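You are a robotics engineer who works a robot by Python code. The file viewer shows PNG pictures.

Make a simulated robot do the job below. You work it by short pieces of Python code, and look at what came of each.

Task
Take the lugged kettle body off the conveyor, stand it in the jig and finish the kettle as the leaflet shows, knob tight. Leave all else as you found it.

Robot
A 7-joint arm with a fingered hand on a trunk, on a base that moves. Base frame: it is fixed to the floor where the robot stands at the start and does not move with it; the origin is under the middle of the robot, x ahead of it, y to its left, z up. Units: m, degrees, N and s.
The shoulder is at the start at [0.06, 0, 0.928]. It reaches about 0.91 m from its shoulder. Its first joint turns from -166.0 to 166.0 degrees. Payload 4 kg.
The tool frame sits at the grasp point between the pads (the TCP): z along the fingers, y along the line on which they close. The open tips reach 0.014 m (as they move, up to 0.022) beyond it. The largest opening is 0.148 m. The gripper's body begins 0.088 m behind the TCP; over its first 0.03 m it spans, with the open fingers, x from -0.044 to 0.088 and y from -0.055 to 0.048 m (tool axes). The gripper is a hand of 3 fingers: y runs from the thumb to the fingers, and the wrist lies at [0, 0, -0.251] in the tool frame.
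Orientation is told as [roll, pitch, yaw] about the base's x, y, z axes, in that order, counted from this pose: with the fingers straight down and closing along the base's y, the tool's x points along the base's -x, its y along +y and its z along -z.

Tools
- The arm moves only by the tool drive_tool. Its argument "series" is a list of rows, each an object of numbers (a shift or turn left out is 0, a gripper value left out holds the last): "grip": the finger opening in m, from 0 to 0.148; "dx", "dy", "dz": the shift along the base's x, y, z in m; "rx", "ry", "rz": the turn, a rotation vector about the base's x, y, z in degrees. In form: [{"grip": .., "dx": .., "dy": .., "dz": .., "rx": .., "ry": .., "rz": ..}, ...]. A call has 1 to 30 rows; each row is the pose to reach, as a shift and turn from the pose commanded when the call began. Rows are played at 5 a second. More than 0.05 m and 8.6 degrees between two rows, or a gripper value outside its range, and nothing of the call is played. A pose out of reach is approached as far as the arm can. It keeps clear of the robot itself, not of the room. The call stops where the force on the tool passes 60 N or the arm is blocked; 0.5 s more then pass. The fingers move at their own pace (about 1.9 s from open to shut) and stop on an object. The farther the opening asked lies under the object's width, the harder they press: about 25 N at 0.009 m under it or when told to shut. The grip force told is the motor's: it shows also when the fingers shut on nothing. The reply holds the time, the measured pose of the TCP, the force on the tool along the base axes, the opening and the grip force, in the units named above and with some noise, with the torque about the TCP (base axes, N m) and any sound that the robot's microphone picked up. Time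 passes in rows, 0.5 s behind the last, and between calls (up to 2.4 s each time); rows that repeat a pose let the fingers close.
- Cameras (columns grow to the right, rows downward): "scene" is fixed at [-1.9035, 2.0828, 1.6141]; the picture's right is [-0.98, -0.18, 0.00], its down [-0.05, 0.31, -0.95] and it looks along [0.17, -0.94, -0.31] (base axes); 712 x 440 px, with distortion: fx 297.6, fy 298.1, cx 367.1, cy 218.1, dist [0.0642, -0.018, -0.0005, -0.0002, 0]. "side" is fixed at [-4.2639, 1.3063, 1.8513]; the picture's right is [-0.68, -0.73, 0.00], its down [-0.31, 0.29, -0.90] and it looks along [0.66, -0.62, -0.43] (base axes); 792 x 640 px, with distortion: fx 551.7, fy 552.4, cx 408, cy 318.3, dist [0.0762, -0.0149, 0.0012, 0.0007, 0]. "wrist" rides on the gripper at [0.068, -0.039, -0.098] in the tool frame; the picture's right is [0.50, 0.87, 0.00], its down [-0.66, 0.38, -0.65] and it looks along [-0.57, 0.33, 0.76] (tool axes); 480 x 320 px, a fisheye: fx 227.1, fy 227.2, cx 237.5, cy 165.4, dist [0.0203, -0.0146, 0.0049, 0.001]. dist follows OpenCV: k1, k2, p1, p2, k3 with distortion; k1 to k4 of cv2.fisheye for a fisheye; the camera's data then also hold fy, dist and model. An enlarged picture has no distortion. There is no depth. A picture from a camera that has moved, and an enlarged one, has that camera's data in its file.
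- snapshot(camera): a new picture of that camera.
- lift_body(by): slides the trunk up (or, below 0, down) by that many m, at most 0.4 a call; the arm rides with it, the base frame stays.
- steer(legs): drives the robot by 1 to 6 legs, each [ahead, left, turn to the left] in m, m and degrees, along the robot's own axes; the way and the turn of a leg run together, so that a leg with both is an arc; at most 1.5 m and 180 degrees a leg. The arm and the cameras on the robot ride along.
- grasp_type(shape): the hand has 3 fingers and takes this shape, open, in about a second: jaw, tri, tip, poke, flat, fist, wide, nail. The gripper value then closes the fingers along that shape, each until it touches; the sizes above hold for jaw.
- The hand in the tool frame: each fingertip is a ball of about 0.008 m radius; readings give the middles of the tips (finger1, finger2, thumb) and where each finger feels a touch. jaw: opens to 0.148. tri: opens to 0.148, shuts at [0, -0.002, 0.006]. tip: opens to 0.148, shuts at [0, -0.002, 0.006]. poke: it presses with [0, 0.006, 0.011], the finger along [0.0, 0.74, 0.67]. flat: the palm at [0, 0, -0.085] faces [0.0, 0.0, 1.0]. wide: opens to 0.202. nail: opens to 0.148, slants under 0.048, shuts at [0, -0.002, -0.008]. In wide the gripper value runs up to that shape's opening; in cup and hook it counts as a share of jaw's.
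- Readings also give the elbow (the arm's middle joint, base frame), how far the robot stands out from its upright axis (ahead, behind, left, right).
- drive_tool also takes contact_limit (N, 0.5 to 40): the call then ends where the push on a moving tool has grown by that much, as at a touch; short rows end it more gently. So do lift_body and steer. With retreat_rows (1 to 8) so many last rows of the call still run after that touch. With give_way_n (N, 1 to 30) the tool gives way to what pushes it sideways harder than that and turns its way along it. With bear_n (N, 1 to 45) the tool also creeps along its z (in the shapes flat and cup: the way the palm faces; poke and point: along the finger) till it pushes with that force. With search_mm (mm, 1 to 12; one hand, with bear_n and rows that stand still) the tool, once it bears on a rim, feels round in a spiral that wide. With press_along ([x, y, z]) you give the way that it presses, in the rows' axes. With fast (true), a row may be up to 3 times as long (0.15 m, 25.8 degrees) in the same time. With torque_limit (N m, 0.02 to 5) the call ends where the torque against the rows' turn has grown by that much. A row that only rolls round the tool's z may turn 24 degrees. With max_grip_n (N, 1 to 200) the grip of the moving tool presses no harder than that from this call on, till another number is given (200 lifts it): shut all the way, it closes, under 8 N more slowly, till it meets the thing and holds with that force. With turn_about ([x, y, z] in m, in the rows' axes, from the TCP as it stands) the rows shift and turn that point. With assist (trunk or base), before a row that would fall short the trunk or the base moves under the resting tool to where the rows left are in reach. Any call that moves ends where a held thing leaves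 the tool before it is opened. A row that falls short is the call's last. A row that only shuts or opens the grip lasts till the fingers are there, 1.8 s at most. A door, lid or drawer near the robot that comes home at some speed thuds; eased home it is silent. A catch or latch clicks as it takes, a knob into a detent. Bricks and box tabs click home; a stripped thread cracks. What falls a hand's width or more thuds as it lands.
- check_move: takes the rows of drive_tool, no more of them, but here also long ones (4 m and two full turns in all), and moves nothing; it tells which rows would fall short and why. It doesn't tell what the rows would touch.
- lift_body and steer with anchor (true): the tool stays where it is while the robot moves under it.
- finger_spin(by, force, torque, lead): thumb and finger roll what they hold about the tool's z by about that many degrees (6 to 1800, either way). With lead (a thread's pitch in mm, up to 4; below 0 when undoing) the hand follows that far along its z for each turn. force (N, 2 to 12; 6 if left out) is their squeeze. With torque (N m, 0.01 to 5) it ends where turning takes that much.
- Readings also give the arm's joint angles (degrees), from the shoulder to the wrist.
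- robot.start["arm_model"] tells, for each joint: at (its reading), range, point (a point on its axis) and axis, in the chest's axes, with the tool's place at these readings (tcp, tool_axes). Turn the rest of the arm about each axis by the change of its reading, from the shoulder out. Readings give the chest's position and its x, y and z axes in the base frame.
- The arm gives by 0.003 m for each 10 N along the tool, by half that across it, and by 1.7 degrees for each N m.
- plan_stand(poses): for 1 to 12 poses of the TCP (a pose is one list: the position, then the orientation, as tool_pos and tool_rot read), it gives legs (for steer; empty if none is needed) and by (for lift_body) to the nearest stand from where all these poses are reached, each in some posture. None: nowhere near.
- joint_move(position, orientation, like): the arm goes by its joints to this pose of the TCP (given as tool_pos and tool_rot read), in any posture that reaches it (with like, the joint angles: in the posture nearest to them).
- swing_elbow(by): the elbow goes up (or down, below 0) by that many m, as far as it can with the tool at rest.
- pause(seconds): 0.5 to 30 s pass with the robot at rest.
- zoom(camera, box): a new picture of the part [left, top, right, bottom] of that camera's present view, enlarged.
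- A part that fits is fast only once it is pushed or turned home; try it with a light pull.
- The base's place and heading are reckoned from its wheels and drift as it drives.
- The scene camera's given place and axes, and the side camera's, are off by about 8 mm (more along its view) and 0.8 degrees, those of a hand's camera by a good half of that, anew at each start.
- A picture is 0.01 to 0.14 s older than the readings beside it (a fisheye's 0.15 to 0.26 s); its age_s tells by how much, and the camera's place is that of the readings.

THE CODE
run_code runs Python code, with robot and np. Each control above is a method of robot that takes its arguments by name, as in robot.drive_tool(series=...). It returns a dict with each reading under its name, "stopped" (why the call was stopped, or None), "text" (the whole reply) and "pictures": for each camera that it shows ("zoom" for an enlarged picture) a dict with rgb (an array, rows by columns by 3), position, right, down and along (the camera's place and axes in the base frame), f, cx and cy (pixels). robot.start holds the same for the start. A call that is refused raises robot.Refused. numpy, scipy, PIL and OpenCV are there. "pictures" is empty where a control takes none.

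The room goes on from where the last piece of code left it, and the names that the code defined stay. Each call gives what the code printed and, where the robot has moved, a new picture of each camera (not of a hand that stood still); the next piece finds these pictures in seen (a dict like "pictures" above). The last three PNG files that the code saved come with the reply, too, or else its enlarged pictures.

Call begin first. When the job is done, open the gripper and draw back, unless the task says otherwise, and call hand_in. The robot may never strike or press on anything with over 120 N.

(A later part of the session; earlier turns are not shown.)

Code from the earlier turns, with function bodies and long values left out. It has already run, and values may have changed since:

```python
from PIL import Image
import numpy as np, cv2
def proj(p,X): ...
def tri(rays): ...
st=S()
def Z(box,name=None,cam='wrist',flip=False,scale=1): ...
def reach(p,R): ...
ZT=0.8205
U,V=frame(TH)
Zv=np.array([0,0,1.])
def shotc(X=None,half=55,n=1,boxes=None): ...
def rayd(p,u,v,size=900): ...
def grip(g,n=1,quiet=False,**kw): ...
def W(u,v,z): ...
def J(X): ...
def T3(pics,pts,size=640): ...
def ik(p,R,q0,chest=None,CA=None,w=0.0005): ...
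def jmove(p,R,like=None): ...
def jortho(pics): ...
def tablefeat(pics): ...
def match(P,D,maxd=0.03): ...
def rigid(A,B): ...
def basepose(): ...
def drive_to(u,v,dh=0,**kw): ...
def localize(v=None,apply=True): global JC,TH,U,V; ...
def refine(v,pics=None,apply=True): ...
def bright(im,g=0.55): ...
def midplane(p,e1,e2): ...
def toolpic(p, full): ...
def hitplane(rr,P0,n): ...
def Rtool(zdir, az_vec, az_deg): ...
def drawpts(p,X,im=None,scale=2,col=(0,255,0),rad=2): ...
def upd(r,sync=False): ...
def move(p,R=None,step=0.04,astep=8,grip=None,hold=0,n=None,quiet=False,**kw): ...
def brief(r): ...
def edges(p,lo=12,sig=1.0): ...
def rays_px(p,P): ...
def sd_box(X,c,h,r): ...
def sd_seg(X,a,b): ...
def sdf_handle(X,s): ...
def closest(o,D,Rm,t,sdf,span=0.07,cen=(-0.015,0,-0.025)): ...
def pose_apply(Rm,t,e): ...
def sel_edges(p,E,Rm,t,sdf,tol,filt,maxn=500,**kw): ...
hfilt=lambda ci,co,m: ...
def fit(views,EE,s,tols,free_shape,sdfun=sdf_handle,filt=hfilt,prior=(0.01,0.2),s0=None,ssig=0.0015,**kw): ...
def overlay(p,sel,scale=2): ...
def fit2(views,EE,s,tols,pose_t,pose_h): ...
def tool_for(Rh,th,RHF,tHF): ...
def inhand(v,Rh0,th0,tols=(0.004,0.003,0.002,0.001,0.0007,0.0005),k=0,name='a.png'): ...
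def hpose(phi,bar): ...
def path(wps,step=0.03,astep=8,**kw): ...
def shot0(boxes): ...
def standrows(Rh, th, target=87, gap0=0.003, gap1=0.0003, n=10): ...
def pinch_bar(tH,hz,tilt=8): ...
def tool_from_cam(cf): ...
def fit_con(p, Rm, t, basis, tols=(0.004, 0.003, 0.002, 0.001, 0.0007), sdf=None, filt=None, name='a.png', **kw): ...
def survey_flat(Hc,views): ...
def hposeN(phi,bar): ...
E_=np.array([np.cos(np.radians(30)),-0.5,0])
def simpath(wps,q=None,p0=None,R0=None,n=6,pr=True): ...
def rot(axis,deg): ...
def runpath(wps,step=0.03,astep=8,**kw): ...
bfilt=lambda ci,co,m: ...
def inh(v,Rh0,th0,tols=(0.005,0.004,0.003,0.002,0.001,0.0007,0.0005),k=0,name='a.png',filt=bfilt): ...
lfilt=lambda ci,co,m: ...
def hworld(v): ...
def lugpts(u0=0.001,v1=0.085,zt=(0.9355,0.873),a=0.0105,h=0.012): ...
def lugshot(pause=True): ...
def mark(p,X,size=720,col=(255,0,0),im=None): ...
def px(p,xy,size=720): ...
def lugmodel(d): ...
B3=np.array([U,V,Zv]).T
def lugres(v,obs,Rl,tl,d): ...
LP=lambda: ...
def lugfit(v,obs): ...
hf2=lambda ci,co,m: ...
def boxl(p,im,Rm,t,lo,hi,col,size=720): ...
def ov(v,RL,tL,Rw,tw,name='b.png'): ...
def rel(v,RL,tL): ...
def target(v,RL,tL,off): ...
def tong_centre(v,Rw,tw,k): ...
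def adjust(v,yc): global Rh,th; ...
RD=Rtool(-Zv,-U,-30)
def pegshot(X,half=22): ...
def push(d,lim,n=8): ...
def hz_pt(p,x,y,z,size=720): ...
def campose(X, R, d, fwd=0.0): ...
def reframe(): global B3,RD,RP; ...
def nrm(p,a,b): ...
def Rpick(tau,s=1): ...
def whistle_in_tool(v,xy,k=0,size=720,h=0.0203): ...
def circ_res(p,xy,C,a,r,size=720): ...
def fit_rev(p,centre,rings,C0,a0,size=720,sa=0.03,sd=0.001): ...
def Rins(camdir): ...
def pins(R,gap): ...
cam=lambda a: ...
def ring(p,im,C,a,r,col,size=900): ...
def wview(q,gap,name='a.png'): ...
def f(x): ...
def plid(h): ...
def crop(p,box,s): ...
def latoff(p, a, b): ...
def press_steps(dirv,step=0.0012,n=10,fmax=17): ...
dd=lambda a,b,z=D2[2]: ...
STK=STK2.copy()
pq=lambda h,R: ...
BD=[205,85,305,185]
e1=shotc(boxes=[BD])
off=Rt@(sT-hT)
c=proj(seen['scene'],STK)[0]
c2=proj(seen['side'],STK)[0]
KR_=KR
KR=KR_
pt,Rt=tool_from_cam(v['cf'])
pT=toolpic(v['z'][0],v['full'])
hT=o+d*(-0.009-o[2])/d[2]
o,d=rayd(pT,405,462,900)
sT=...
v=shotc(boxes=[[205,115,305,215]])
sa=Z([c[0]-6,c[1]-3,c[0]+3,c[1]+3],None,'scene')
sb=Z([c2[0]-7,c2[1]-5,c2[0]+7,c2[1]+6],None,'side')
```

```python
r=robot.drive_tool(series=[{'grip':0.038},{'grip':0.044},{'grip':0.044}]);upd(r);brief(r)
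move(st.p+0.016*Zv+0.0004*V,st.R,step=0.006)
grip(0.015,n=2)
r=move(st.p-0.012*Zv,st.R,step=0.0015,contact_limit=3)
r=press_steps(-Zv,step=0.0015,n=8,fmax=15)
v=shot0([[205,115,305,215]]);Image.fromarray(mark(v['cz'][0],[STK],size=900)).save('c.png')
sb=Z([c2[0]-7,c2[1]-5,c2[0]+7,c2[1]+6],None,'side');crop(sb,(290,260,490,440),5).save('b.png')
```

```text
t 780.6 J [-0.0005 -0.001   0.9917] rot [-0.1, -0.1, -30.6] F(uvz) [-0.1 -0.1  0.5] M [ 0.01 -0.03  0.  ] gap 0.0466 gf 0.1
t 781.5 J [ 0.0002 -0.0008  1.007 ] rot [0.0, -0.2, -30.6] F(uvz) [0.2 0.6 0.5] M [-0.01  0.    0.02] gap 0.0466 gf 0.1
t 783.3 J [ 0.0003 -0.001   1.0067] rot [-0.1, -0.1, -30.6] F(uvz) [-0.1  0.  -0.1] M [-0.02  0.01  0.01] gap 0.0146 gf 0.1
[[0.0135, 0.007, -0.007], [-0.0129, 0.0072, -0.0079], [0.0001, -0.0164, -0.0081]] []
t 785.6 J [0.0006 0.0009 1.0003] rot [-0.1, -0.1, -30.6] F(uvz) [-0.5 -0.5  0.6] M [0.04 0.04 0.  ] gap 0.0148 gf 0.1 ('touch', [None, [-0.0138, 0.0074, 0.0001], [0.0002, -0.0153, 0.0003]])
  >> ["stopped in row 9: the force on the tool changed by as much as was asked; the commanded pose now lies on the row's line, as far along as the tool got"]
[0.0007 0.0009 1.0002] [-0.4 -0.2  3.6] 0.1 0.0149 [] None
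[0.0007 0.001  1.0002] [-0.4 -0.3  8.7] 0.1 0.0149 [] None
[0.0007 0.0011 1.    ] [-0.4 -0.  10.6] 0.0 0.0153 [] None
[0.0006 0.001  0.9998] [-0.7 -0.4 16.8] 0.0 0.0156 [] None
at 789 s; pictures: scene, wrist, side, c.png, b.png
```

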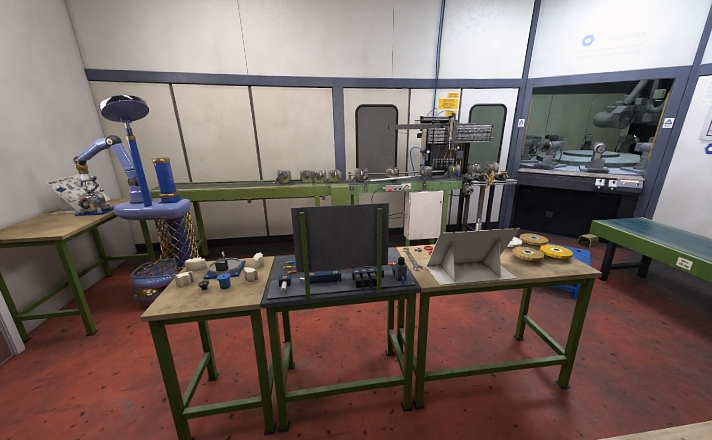

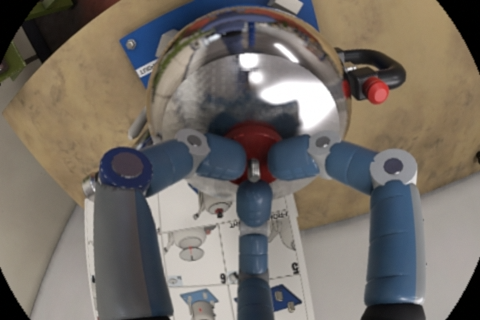

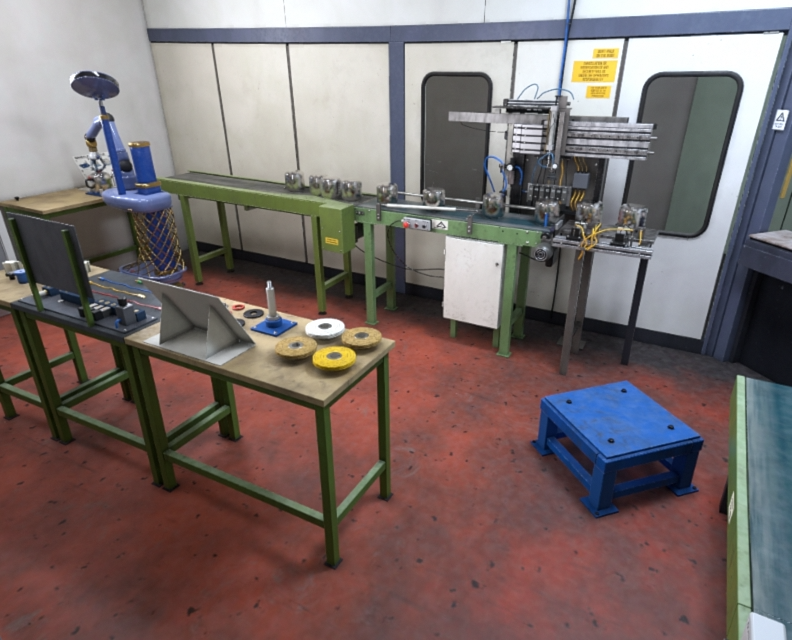

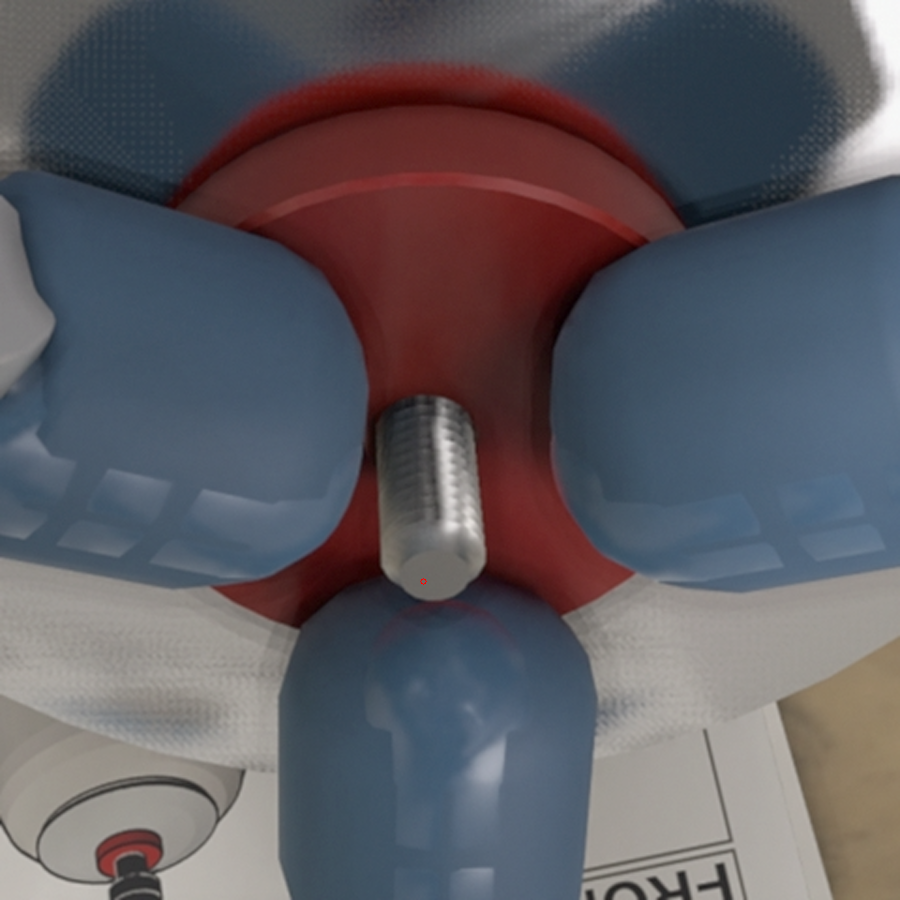

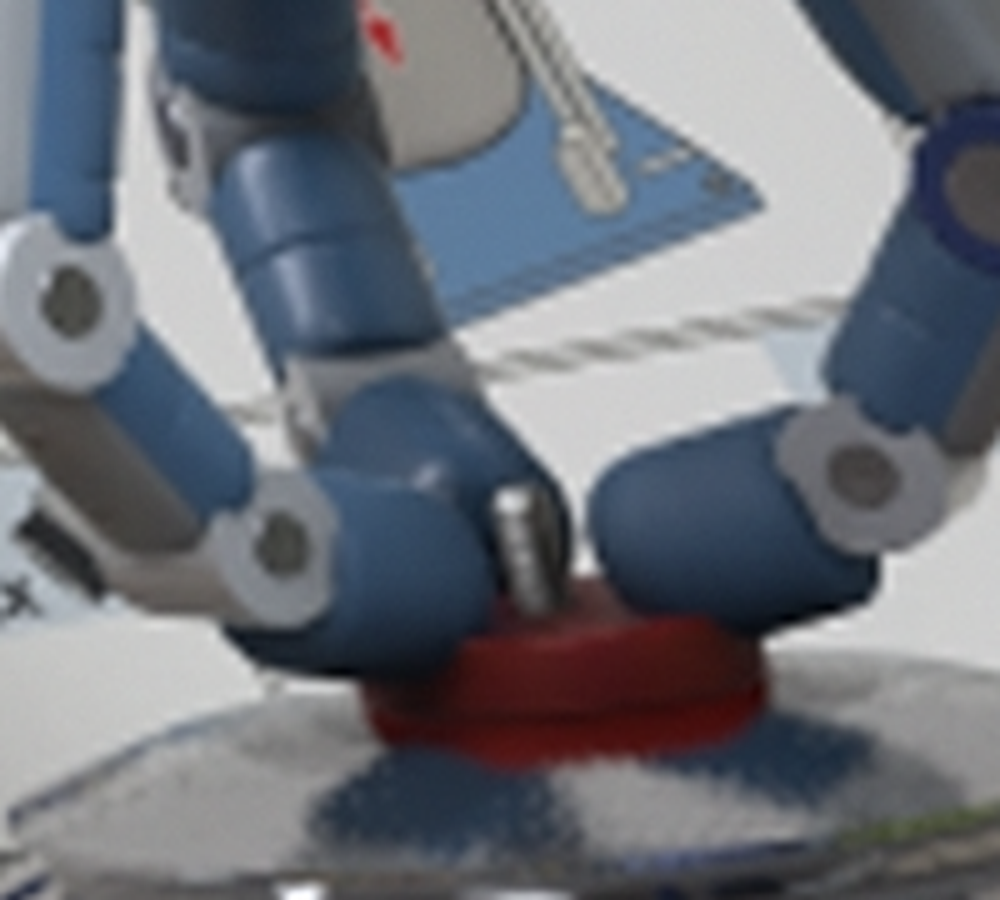

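```python
move(st.p+0.008*Zv,st.R,n=4,quiet=True)
grip(0.05,quiet=True)
move(W(0.0,0.0,1.07),RD)
STKJ=J(STK)
drive_to(-0.428,0.47)
move(W(0.06,0.33,0.98),RD)
grip(0.09,quiet=True)
localize();reframe();print(basepose())
KN=W(0.296,0.487,ZT+0.016)
runpath([(W(0.16,0.48,0.93),rot(V,-30)@RD)])
n1=pegshot(KN,26);Image.fromarray(mark(n1['cz'][0],[KN])).save('a.png')
c3=proj(seen['side'],KN)[0];a_=Z([c3[0]-3,c3[1]-2.5,c3[0]+3,c3[1]+2.5],'b.png','side')
```

```text
t 792.5 J [-0.0007  0.0013  1.0701] rot [-0.2, 0.1, -10.7] F(uvz) [ 1.1 -0.4 -0.4] M [ 0.03  0.01 -0.03] gap 0.0495 gf 0.1
t 795.7 J [-0.0018  0.4301  1.0696] rot [-0.2, 0.1, -10.6] F(uvz) [0.3 0.1 0.3] M [ 0.01 -0.    0.  ] gap 0.0495 gf 0.1
base (array([-0.4303,  0.4656]), np.float64(0.4042438396738035))
t 796.9 J [0.064  0.332  0.9788] rot [-0.2, 0.3, -10.3] F(uvz) [ 0.3 -0.2 -1. ] M [ 0.   -0.02  0.02] gap 0.0495 gf 0.1
loc 1210 [0.2449 0.3072] [ 1.145  -8.0373] -0.242 0.9948
(array([-0.4284,  0.4601]), np.float64(0.16248172372344527))
t 800.4 J [0.1617 0.4787 0.9311] rot [15.7, -25.7, -13.9] F(uvz) [-0.2 -0.2 -0.5] M [ 0.01 -0.03  0.03] gap 0.0893 gf 0.1
at 801 s; pictures: scene, wrist, side, a.png, b.png
```

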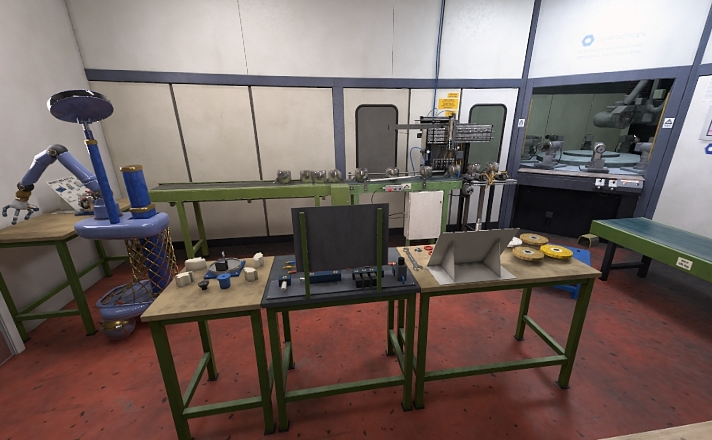

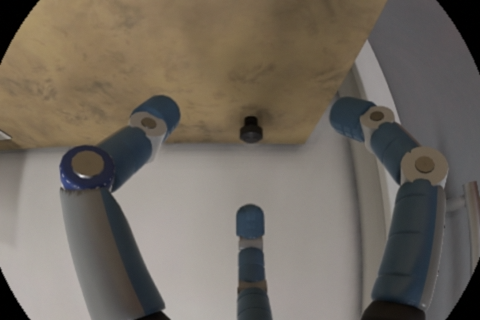

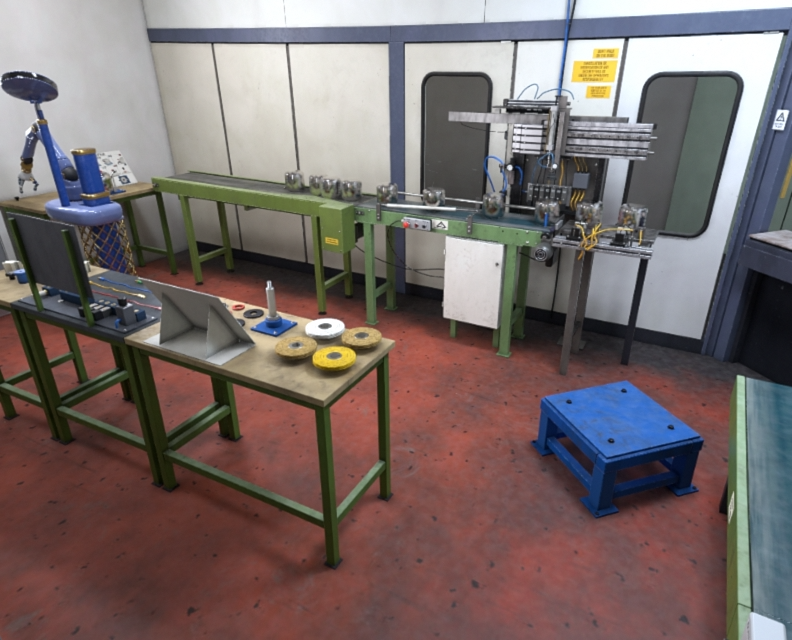

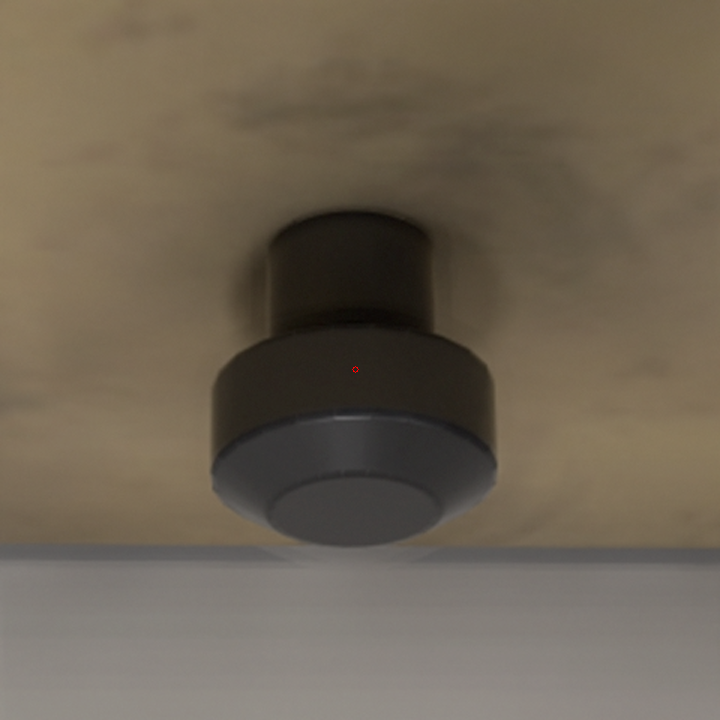

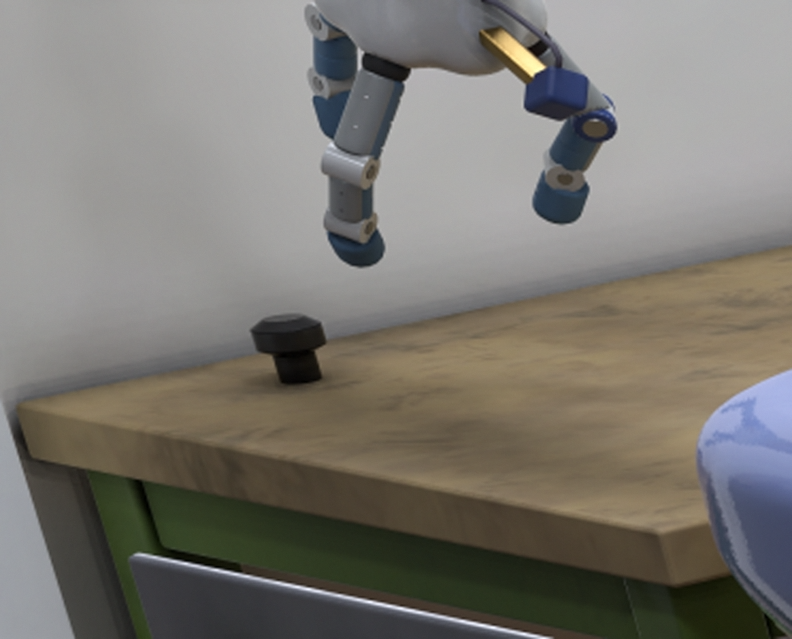

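```python
print(J(st.p),KN,J(KN) if len(KN)==3 else None)
print(n1.keys())
```

```text
[0.16 0.48 0.93] [0.8963 0.5409 0.8365] [0.296  0.487  0.8365]
dict_keys(['full', 'pos', 'rot', 'z', 'tips', 'cf', 'cz'])
at 801 s; pictures: none, as the robot has not moved
```

```python
k0=pegshot(KN,22)
im=mark(k0['cz'][0],[KN],720)
Image.fromarray(im).save('a.png')
Image.fromarray(bright(k0['full']['rgb'],0.8)).resize((960,640)).save('b.png')
print(J(k0['cf']['position']),st.last['joint angles'])
```

```text
[0.0462 0.4703 0.9708] [-4.2, 23.4, -2.1, 115.9, -3.1, 10.7, -54.8]
at 801 s; pictures: scene, wrist, side, a.png, b.png
```

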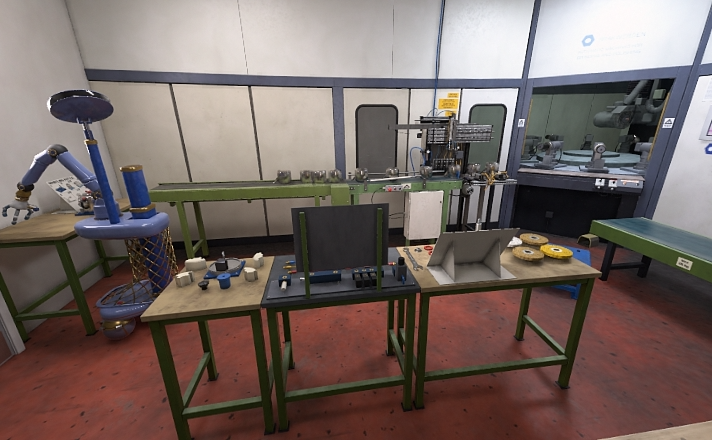

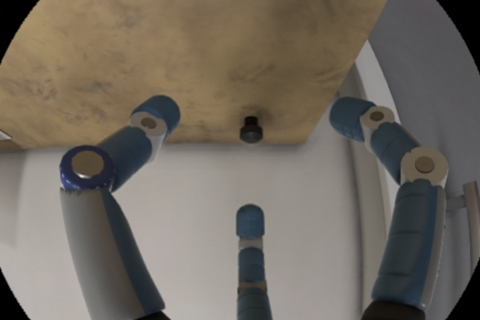

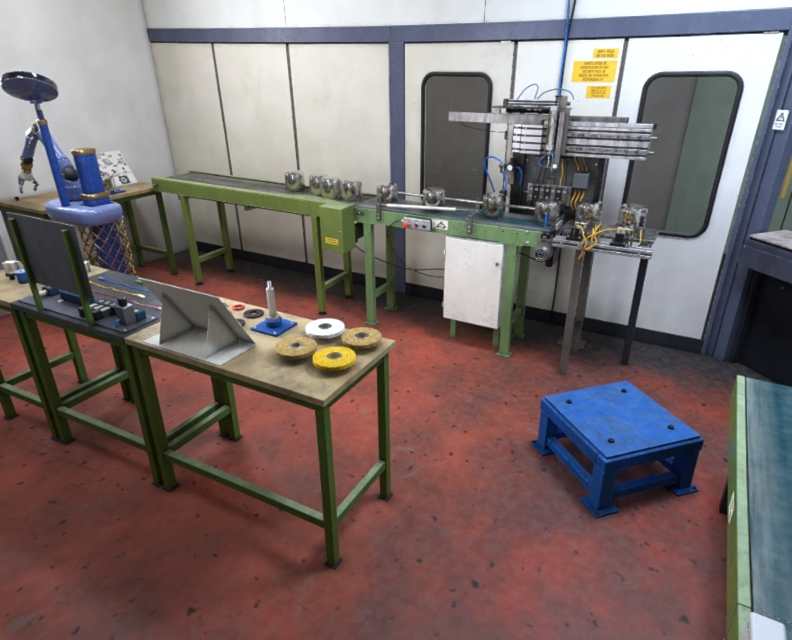

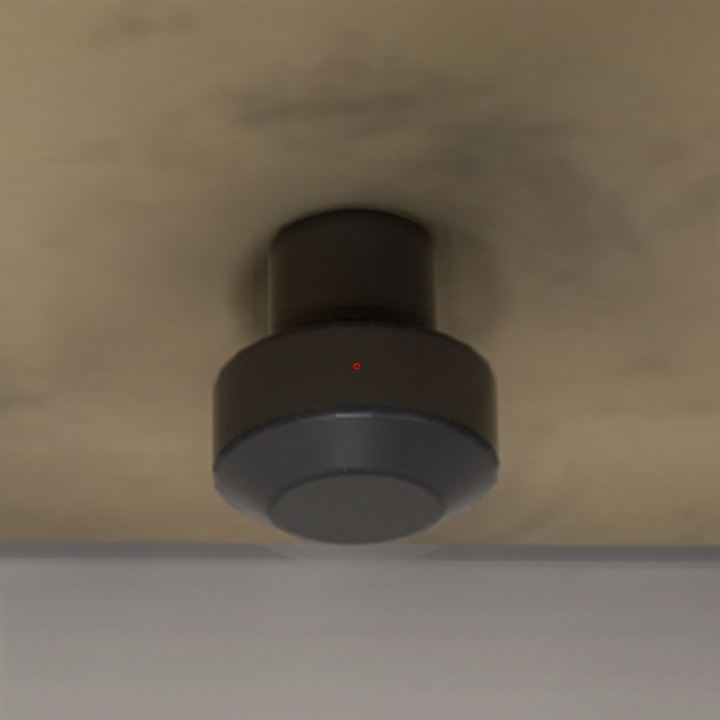

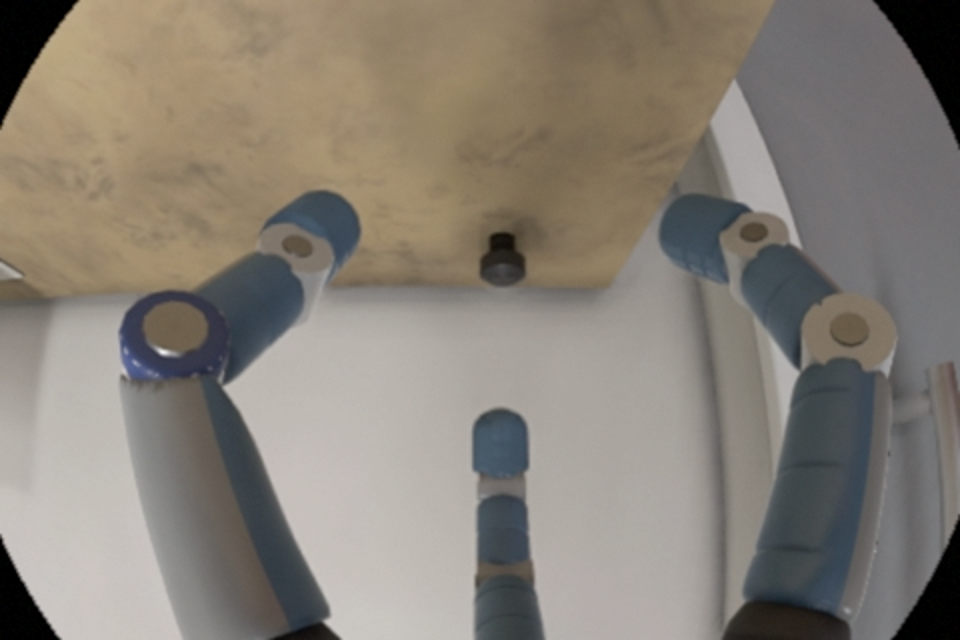

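```python
p=k0['cz'][0]
near=hz_pt(p,353,209,ZT)
o,d=rayd(p,353,209,720);dh=d.copy();dh[2]=0;dh/=np.linalg.norm(dh)
def wid(x1,x2,y,C):
    d1=rayd(p,x1,y,720)[1];d2=rayd(p,x2,y,720)[1]
    return np.linalg.norm(d1-d2)*np.linalg.norm(C-o)
rs=0.0085
for i in range(3):
    C=near+dh*rs; rs=wid(271,435,250,C)/2
print('shank r',rs,'centre',J(C))
def hgt(x,y,r):
    oo,dd=rayd(p,x,y,720);t=((C-dh*r-oo)@dh)/(dd@dh);X=oo+dd*t;return X[2]-ZT,(X-C)@np.cross(Zv,dh)
rh=wid(213,499,450,C+Zv*0.023)/2;rt=wid(268,444,508,C+Zv*0.03)/2
print('head r',rh,'top r',rt)
print(hgt(355,322,rh),hgt(355,412,rh),hgt(356,471,rt),hgt(356,508,0),hgt(356,545,-rt))
KB=C.copy()
for tau in(0,2,4):
    for z in (0.85,0.89):
        print(tau,z,reach(np.array([KB[0],KB[1],z]),Rpick(tau)))
```

```text
shank r 0.008801888878887925 centre [0.3002 0.4871 0.8205]
head r 0.014942709694766876 top r 0.009127614269976433
(np.float64(0.016735163508684092), np.float64(3.807287867032874e-05)) (np.float64(0.026786028289369934), np.float64(-8.996522072759058e-05)) (np.float64(0.030406278283616084), np.float64(-7.591109023289484e-05)) (np.float64(0.030195821597555517), np.float64(-0.00013335345347861605)) (np.float64(0.030246874906590615), np.float64(-0.0001941587382748858))
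0 0.85 (False, 'would fall short: row 9 (row 9: the arm is stretched; short by 0.006 m and 2.0 degrees; no clear posture reaches the last pose from here; it does with the base 0.1 m ahead and 0.0 to the left; it does with the tool turned by [11.0, -10.0, 0.0] degrees about the base axes; with assist the robot looks for a place from which the rows are in reach)')
0 0.89 (False, 'would fall short: row 9 (row 9: the arm is stretched; short by 0.006 m and 3.0 degrees; no clear posture reaches the last pose from here; it does with the base 0.1 m ahead and 0.0 to the left; it does with the tool turned by [11.0, -10.0, 0.0] degrees about the base axes; with assist the robot looks for a place from which the rows are in reach)')
2 0.85 (True, 'every row is in reach')
2 0.89 (True, 'every row is in reach')
4 0.85 (True, 'every row is in reach')
4 0.89 (True, 'every row is in reach')
at 801 s; pictures: scene, wrist, side
```

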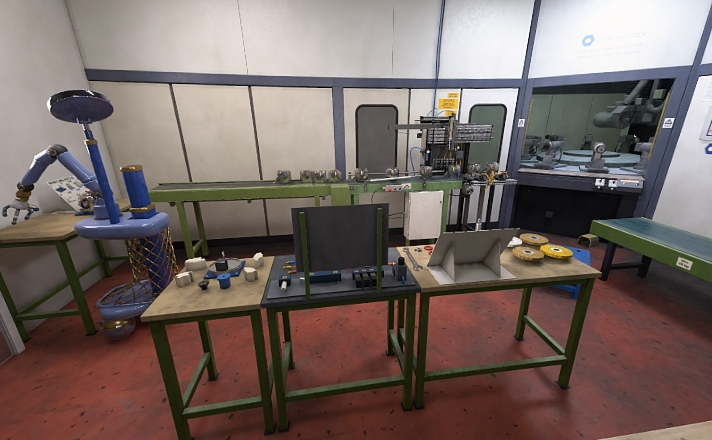

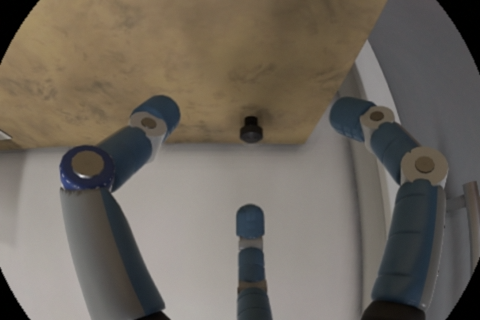

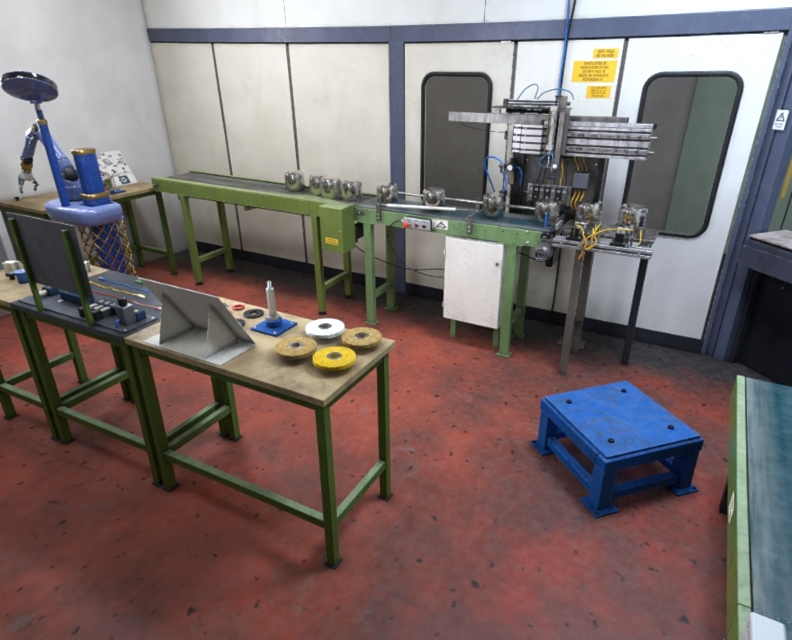

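```python
Rk=Rpick(2.5)
PK=KB+Zv*0.0213   # head mid
pre=PK+Rk[:,2]*0.0085-Rk[:,2]*0.035
print(J(pre))
r=grip(0.046)
simpath([(W(0.24,0.487,0.92),Rpick(2.5)),(pre,Rk)])
r=runpath([(W(0.24,0.487,0.92),Rpick(2.5)),(pre,Rk)],step=0.02,astep=6)
k1=pegshot(PK,40)
im=mark(k1['cz'][0],[KB,KB+Zv*0.030],720)
Image.fromarray(im).save('a.png');print(st.last['joint angles'])
```

```text
[0.2991 0.4871 0.8683]
t 803.3 J [0.1616 0.4783 0.9299] rot [15.8, -25.7, -14.0] F(uvz) [ 0.1 -0.2  0.1] M [0.01 0.01 0.03] gap 0.047 gf 0.2
[[0.027, 0.015, -0.0083], [-0.026, 0.0144, -0.0078], [-0.0006, -0.031, -0.0076]] []
[   6.   52.   16.   61.  -14.   66. -110.] 0.0 elbow [-0.0825  0.4441  1.2544] wrist [0.2291 0.4869 1.1705]
[   1.   74.   15.   26.  -15.   78. -114.] 0.0 elbow [-0.0362  0.4648  1.135 ] wrist [0.2882 0.4871 1.1187]
t 806.8 J [0.3002 0.4891 0.8686] rot [-1.1, -2.3, 49.6] F(uvz) [-1.2  0.1  0.8] M [-0.04 -0.01  0.01] gap 0.0471 gf 0.1
[1.4, 74.8, 17.7, 24.4, -17.4, 79.3, -114.0]
at 807 s; pictures: scene, wrist, side, a.png
```

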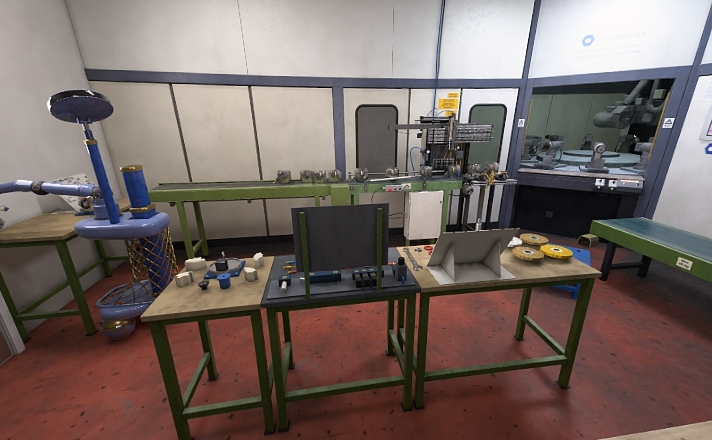

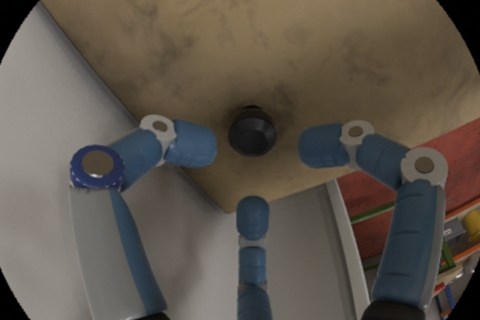

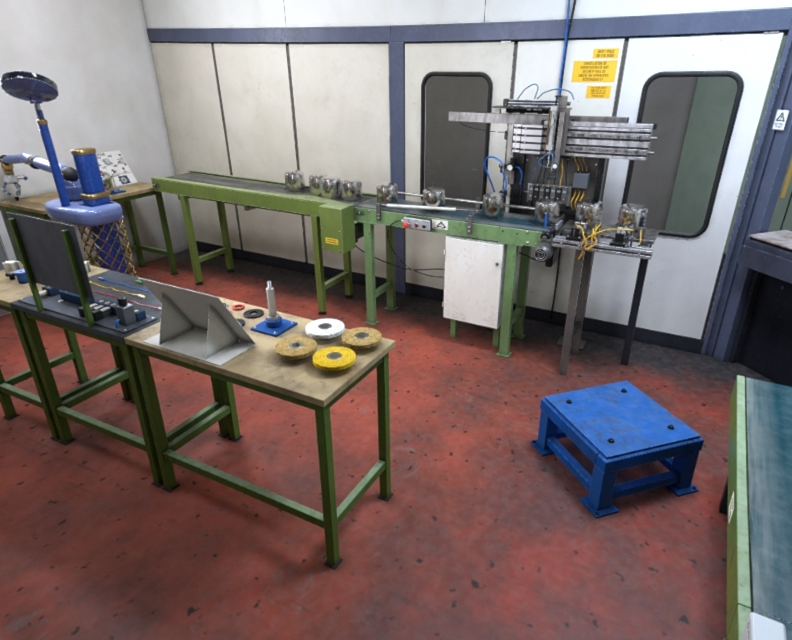

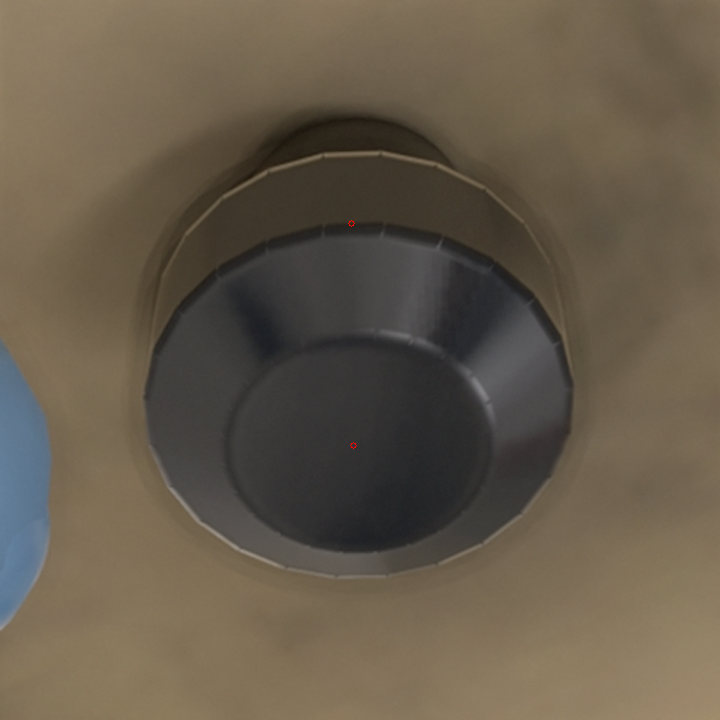

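```python
X,e=tri([rayd(k0['cz'][0],356,508,720),rayd(k1['cz'][0],361,443,720)]);print(J(X),e)
T=hz_pt(k1['cz'][0],361,443,ZT+0.030);print(J(T))
pc,Rc=tool_from_cam(k1['cf']);print('tool from cam',J(pc),'cmd',J(st.p))
PK=np.array([T[0],T[1],ZT+0.021])
tg=PK+Rk[:,2]*0.0085
r=move(tg,Rk,step=0.01,hold=2,contact_limit=4)
k2=pegshot(PK,50)
pc,Rc=tool_from_cam(k2['cf']);print('tool from cam',J(pc),'cmd',J(st.p))
im=mark(k2['cz'][0],[T],720)
Image.fromarray(im).save('a.png')
```

```text
[0.2995 0.487  0.851 ] [0.0, 0.0]
[0.2997 0.4873 0.8505]
tool from cam [0.3001 0.4885 0.8689] cmd [0.2991 0.4871 0.8683]
t 809.2 J [0.3024 0.4893 0.8325] rot [-1.2, -2.2, 49.4] F(uvz) [-0.4  0.3 -0.1] M [-0.02  0.01  0.  ] gap 0.0471 gf 0.0
tool from cam [0.3032 0.4879 0.8338] cmd [0.3    0.4873 0.833 ]
at 810 s; pictures: scene, wrist, side, a.png
```

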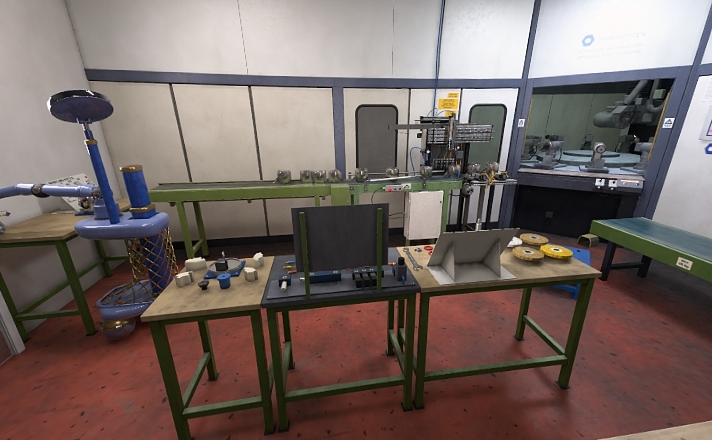

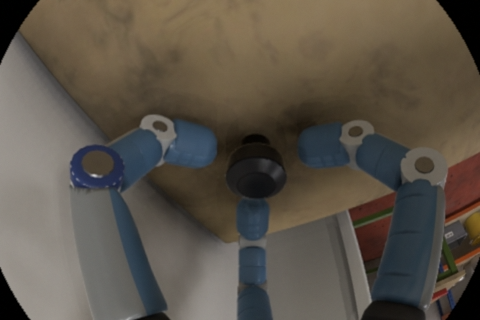

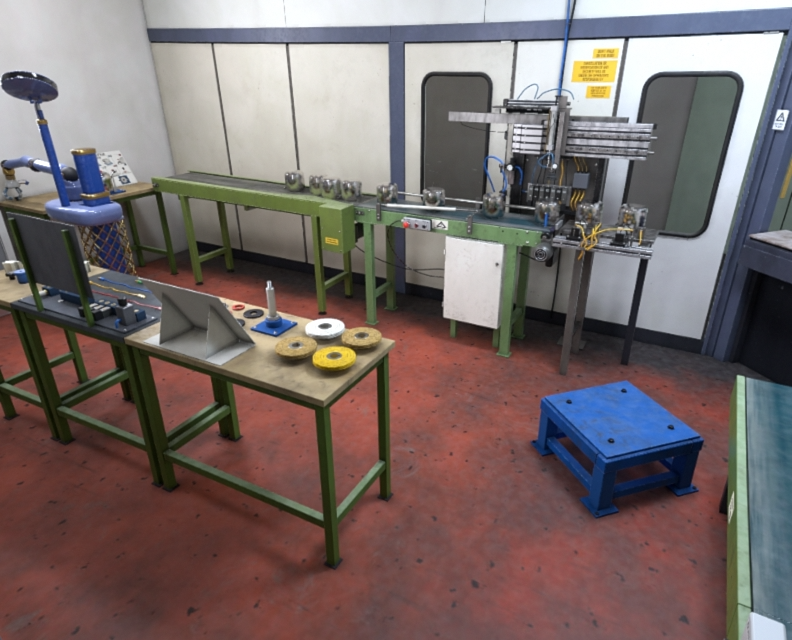

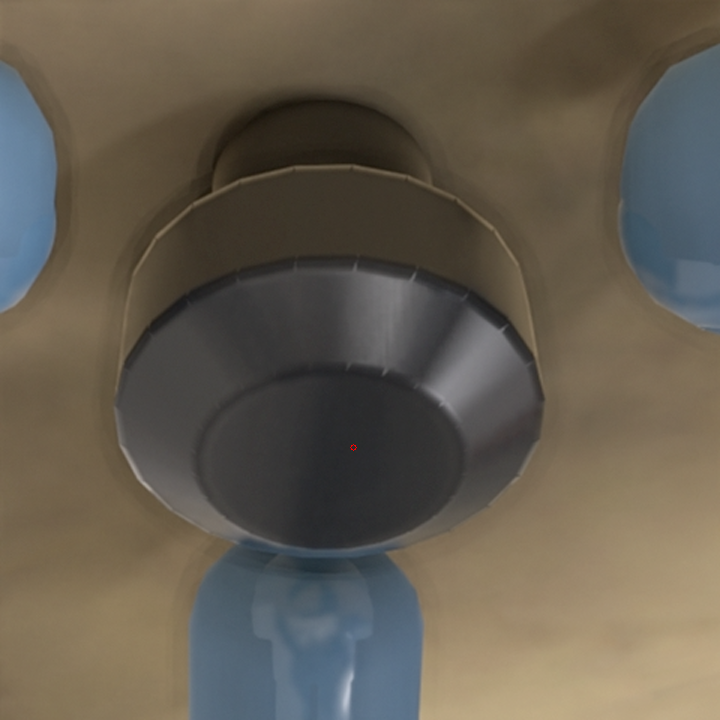

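```python
tp=toolpic(k2['cz'][0],k2['cf'])
o,d=rayd(tp,330,459,720)
# distance from the head's width
d1=rayd(tp,116,408,720)[1];d2=rayd(tp,543,408,720)[1];D=0.015/np.sin(np.arccos(d1@d2)/2);dm=(d1+d2)/np.linalg.norm(d1+d2)
print('head top ring centre (tool)',o+dm*D)
T2=hz_pt(k2['cz'][0],330,459,ZT+0.030);pc,Rc=tool_from_cam(k2['cf'])
kt=Rc.T@(T2-Zv*0.009-pc);print('head mid in tool',kt)
corr=Rc@np.array([kt[0],kt[1],0]);print(corr@B3)
r=move(st.p+corr,Rk,n=2,hold=2)
r=grip(0.0,n=4,max_grip_n=5)
k3=pegshot(PK,50)
Image.fromarray(mark(k3['cz'][0],[T],720)).save('a.png')
```

```text
head top ring centre (tool) [ 0.0017 -0.0002 -0.0128]
head mid in tool [ 0.0011  0.0005 -0.0077]
[-0.0012 -0.0001 -0.0001]
t 810.6 J [0.3008 0.4884 0.8326] rot [-1.2, -2.2, 49.4] F(uvz) [ 0.1 -0.   0.1] M [ 0.01 -0.03  0.02] gap 0.0471 gf 0.0
t 812.6 J [0.3008 0.4886 0.8326] rot [-1.2, -2.2, 49.4] F(uvz) [-0.  -0.  -0.1] M [-0.01  0.01  0.01] gap 0.0255 gf 5.0 ('touch', [[0.0146, 0.0074, -0.0083], [-0.0108, 0.0062, -0.0079], [0.0007, -0.016, -0.0078]])
[[0.0179, 0.0098, -0.008], [-0.0168, 0.0088, -0.0075], [0.0, -0.0217, -0.0081]] [('touch', [[0.0146, 0.0074, -0.0083], [-0.0108, 0.0062, -0.0079], [0.0007, -0.016, -0.0078]])]
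at 813 s; pictures: scene, wrist, side, a.png
```

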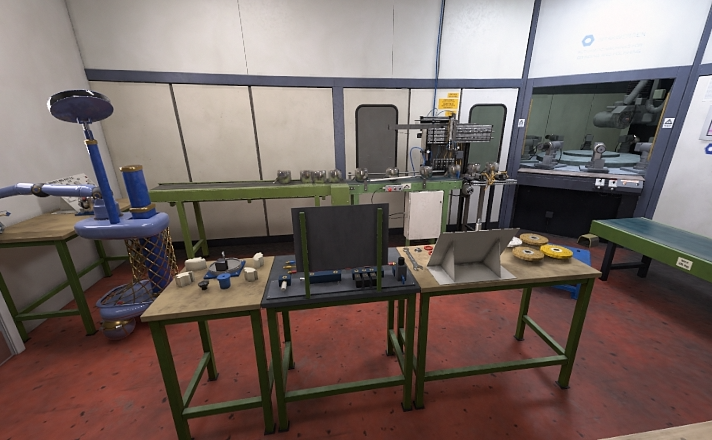

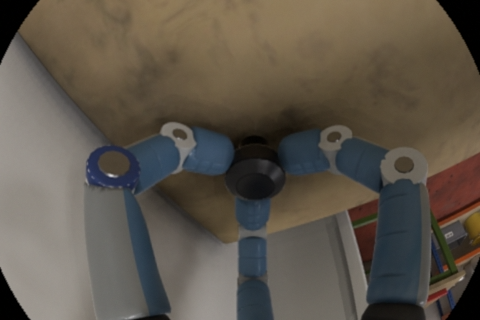

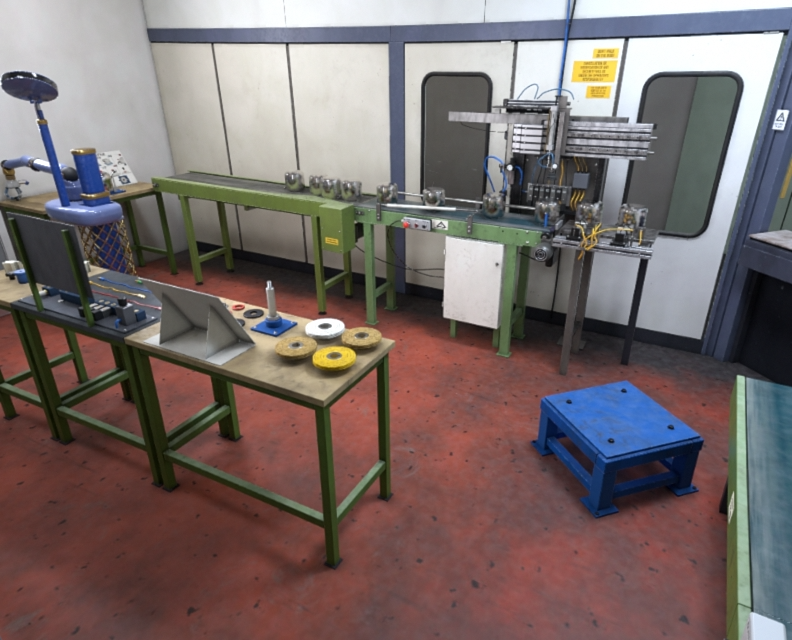

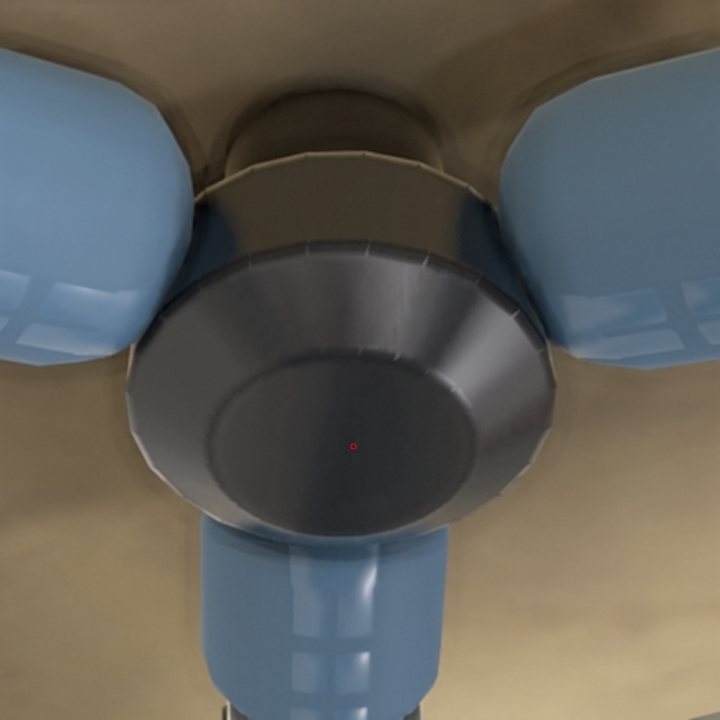

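```python
r=grip(0.0,n=2,max_grip_n=7,quiet=True)
z0=st.p[2]
r=move(st.p+Zv*0.024,Rk,step=0.008)
r=move(W(0.13,0.46,z0+0.024),Rk,step=0.03)
r=move(W(0.13,0.46,z0+0.004),Rk,step=0.01,hold=1)
k4=pegshot(st.p-Rk[:,2]*0.0085,50)
Image.fromarray(mark(k4['cz'][0],[st.p-Rk[:,2]*0.0175],720)).save('a.png')
```

```text
t 815.1 J [0.3015 0.488  0.858 ] rot [-1.2, -2.4, 49.4] F(uvz) [ 0.  -0.9  0.3] M [-0.02  0.01 -0.04] gap 0.0258 gf 7.2 ('touch', [[0.0142, 0.0061, -0.0074], [-0.0099, 0.0063, -0.008], [0.001, -0.0155, -0.009]])
t 816.7 J [0.1313 0.4616 0.8565] rot [-1.4, -2.6, 49.3] F(uvz) [ 0.2  0.6 -0.8] M [-0.    0.02 -0.01] gap 0.0263 gf 7.0 ('touch', [[0.0133, 0.0058, -0.0086], [-0.0117, 0.0061, -0.0095], [0.0012, -0.0166, -0.0089]])
t 817.9 J [0.1313 0.4613 0.8361] rot [-1.3, -2.3, 49.4] F(uvz) [-0.1  0.5  0.7] M [-0.02  0.01  0.  ] gap 0.0263 gf 6.8 ('touch', [[0.0137, 0.0061, -0.0084], [-0.0107, 0.0058, -0.0095], [0.0018, -0.0174, -0.0085]])
at 818 s; pictures: scene, wrist, side, a.png
```

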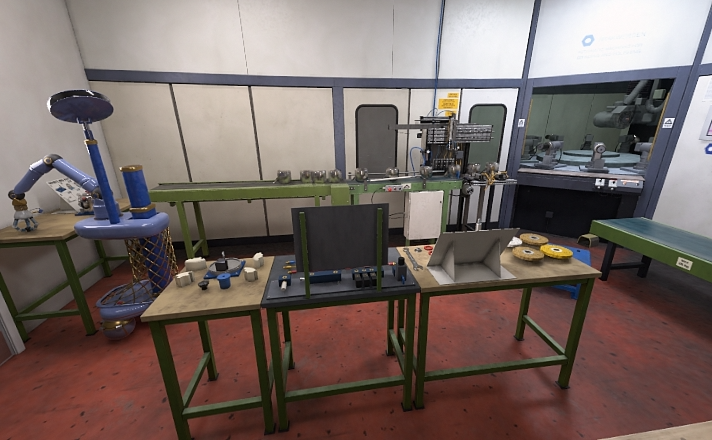

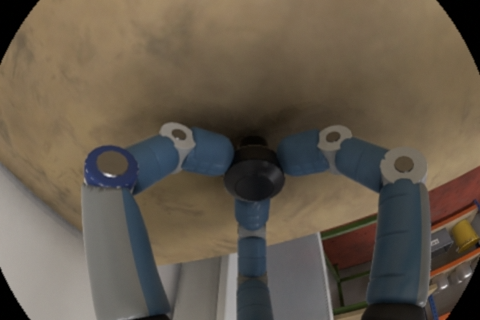

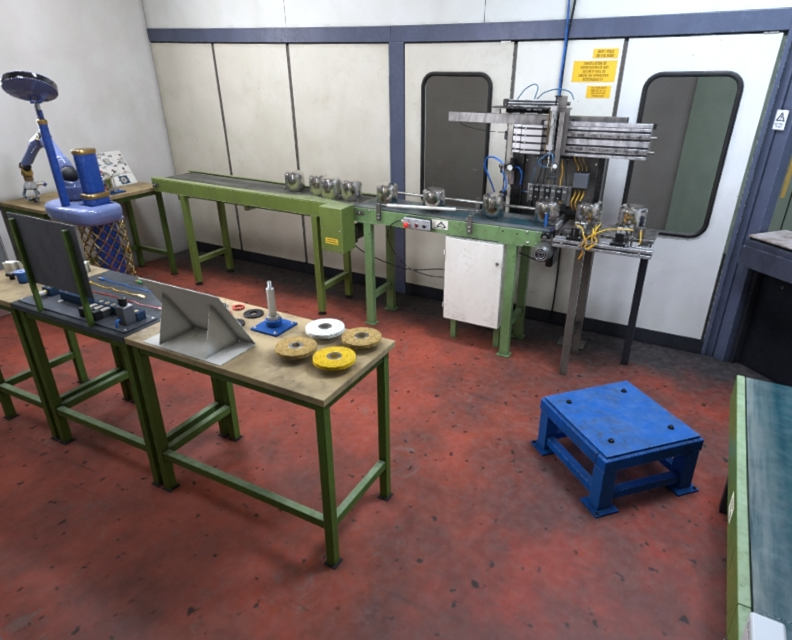

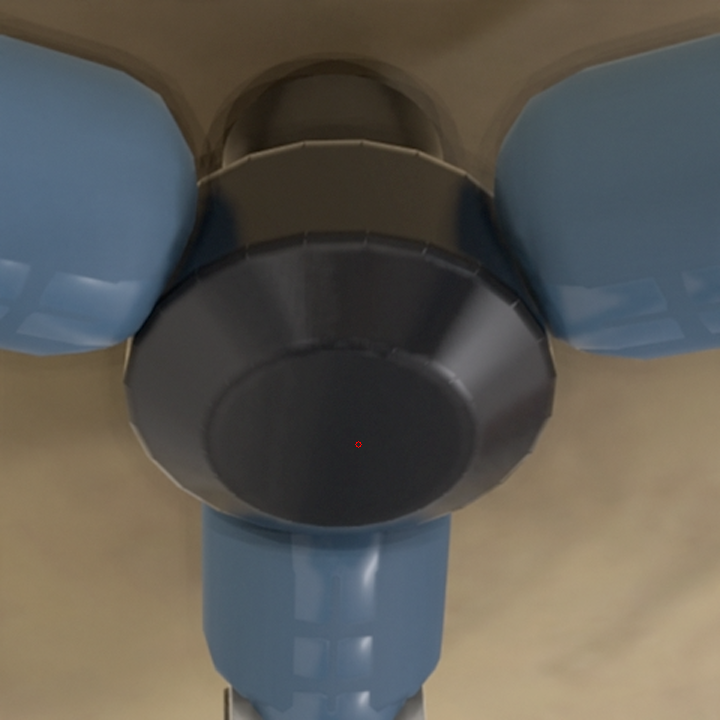

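```python
r=move(st.p-Zv*0.006,Rk,n=6,contact_limit=2)
r=grip(0.046,n=2,quiet=True)
c=st.p-Rk[:,2]*0.0085
r=move(c-Zv*0.0085,RD,astep=8,hold=2)
k5=pegshot(c,50)
Image.fromarray(mark(k5['cz'][0],[np.array([c[0],c[1],ZT+0.03])],720)).save('a.png')
pc,Rc=tool_from_cam(k5['cf']);print(J(pc),J(st.p),Rc[:,2]@B3)
```

```text
t 819.8 J [0.1322 0.46   0.8319] rot [-1.2, -2.4, 49.3] F(uvz) [-0.1 -0.1  1.2] M [0.02 0.03 0.01] gap 0.0263 gf 6.8 ('touch', [[0.0139, 0.0062, -0.0089], [-0.0116, 0.0055, -0.0092], [0.0009, -0.0172, -0.0091]])
t 823.3 J [0.1314 0.4609 0.8294] rot [-0.3, -0.4, -10.6] F(uvz) [-0.1 -0.1  0.4] M [0.   0.03 0.  ] gap 0.0478 gf 0.2
[0.1301 0.461  0.8304] [0.1296 0.46   0.8309] [ 0.0038 -0.0063 -0.9998]
at 824 s; pictures: scene, wrist, side, a.png
```

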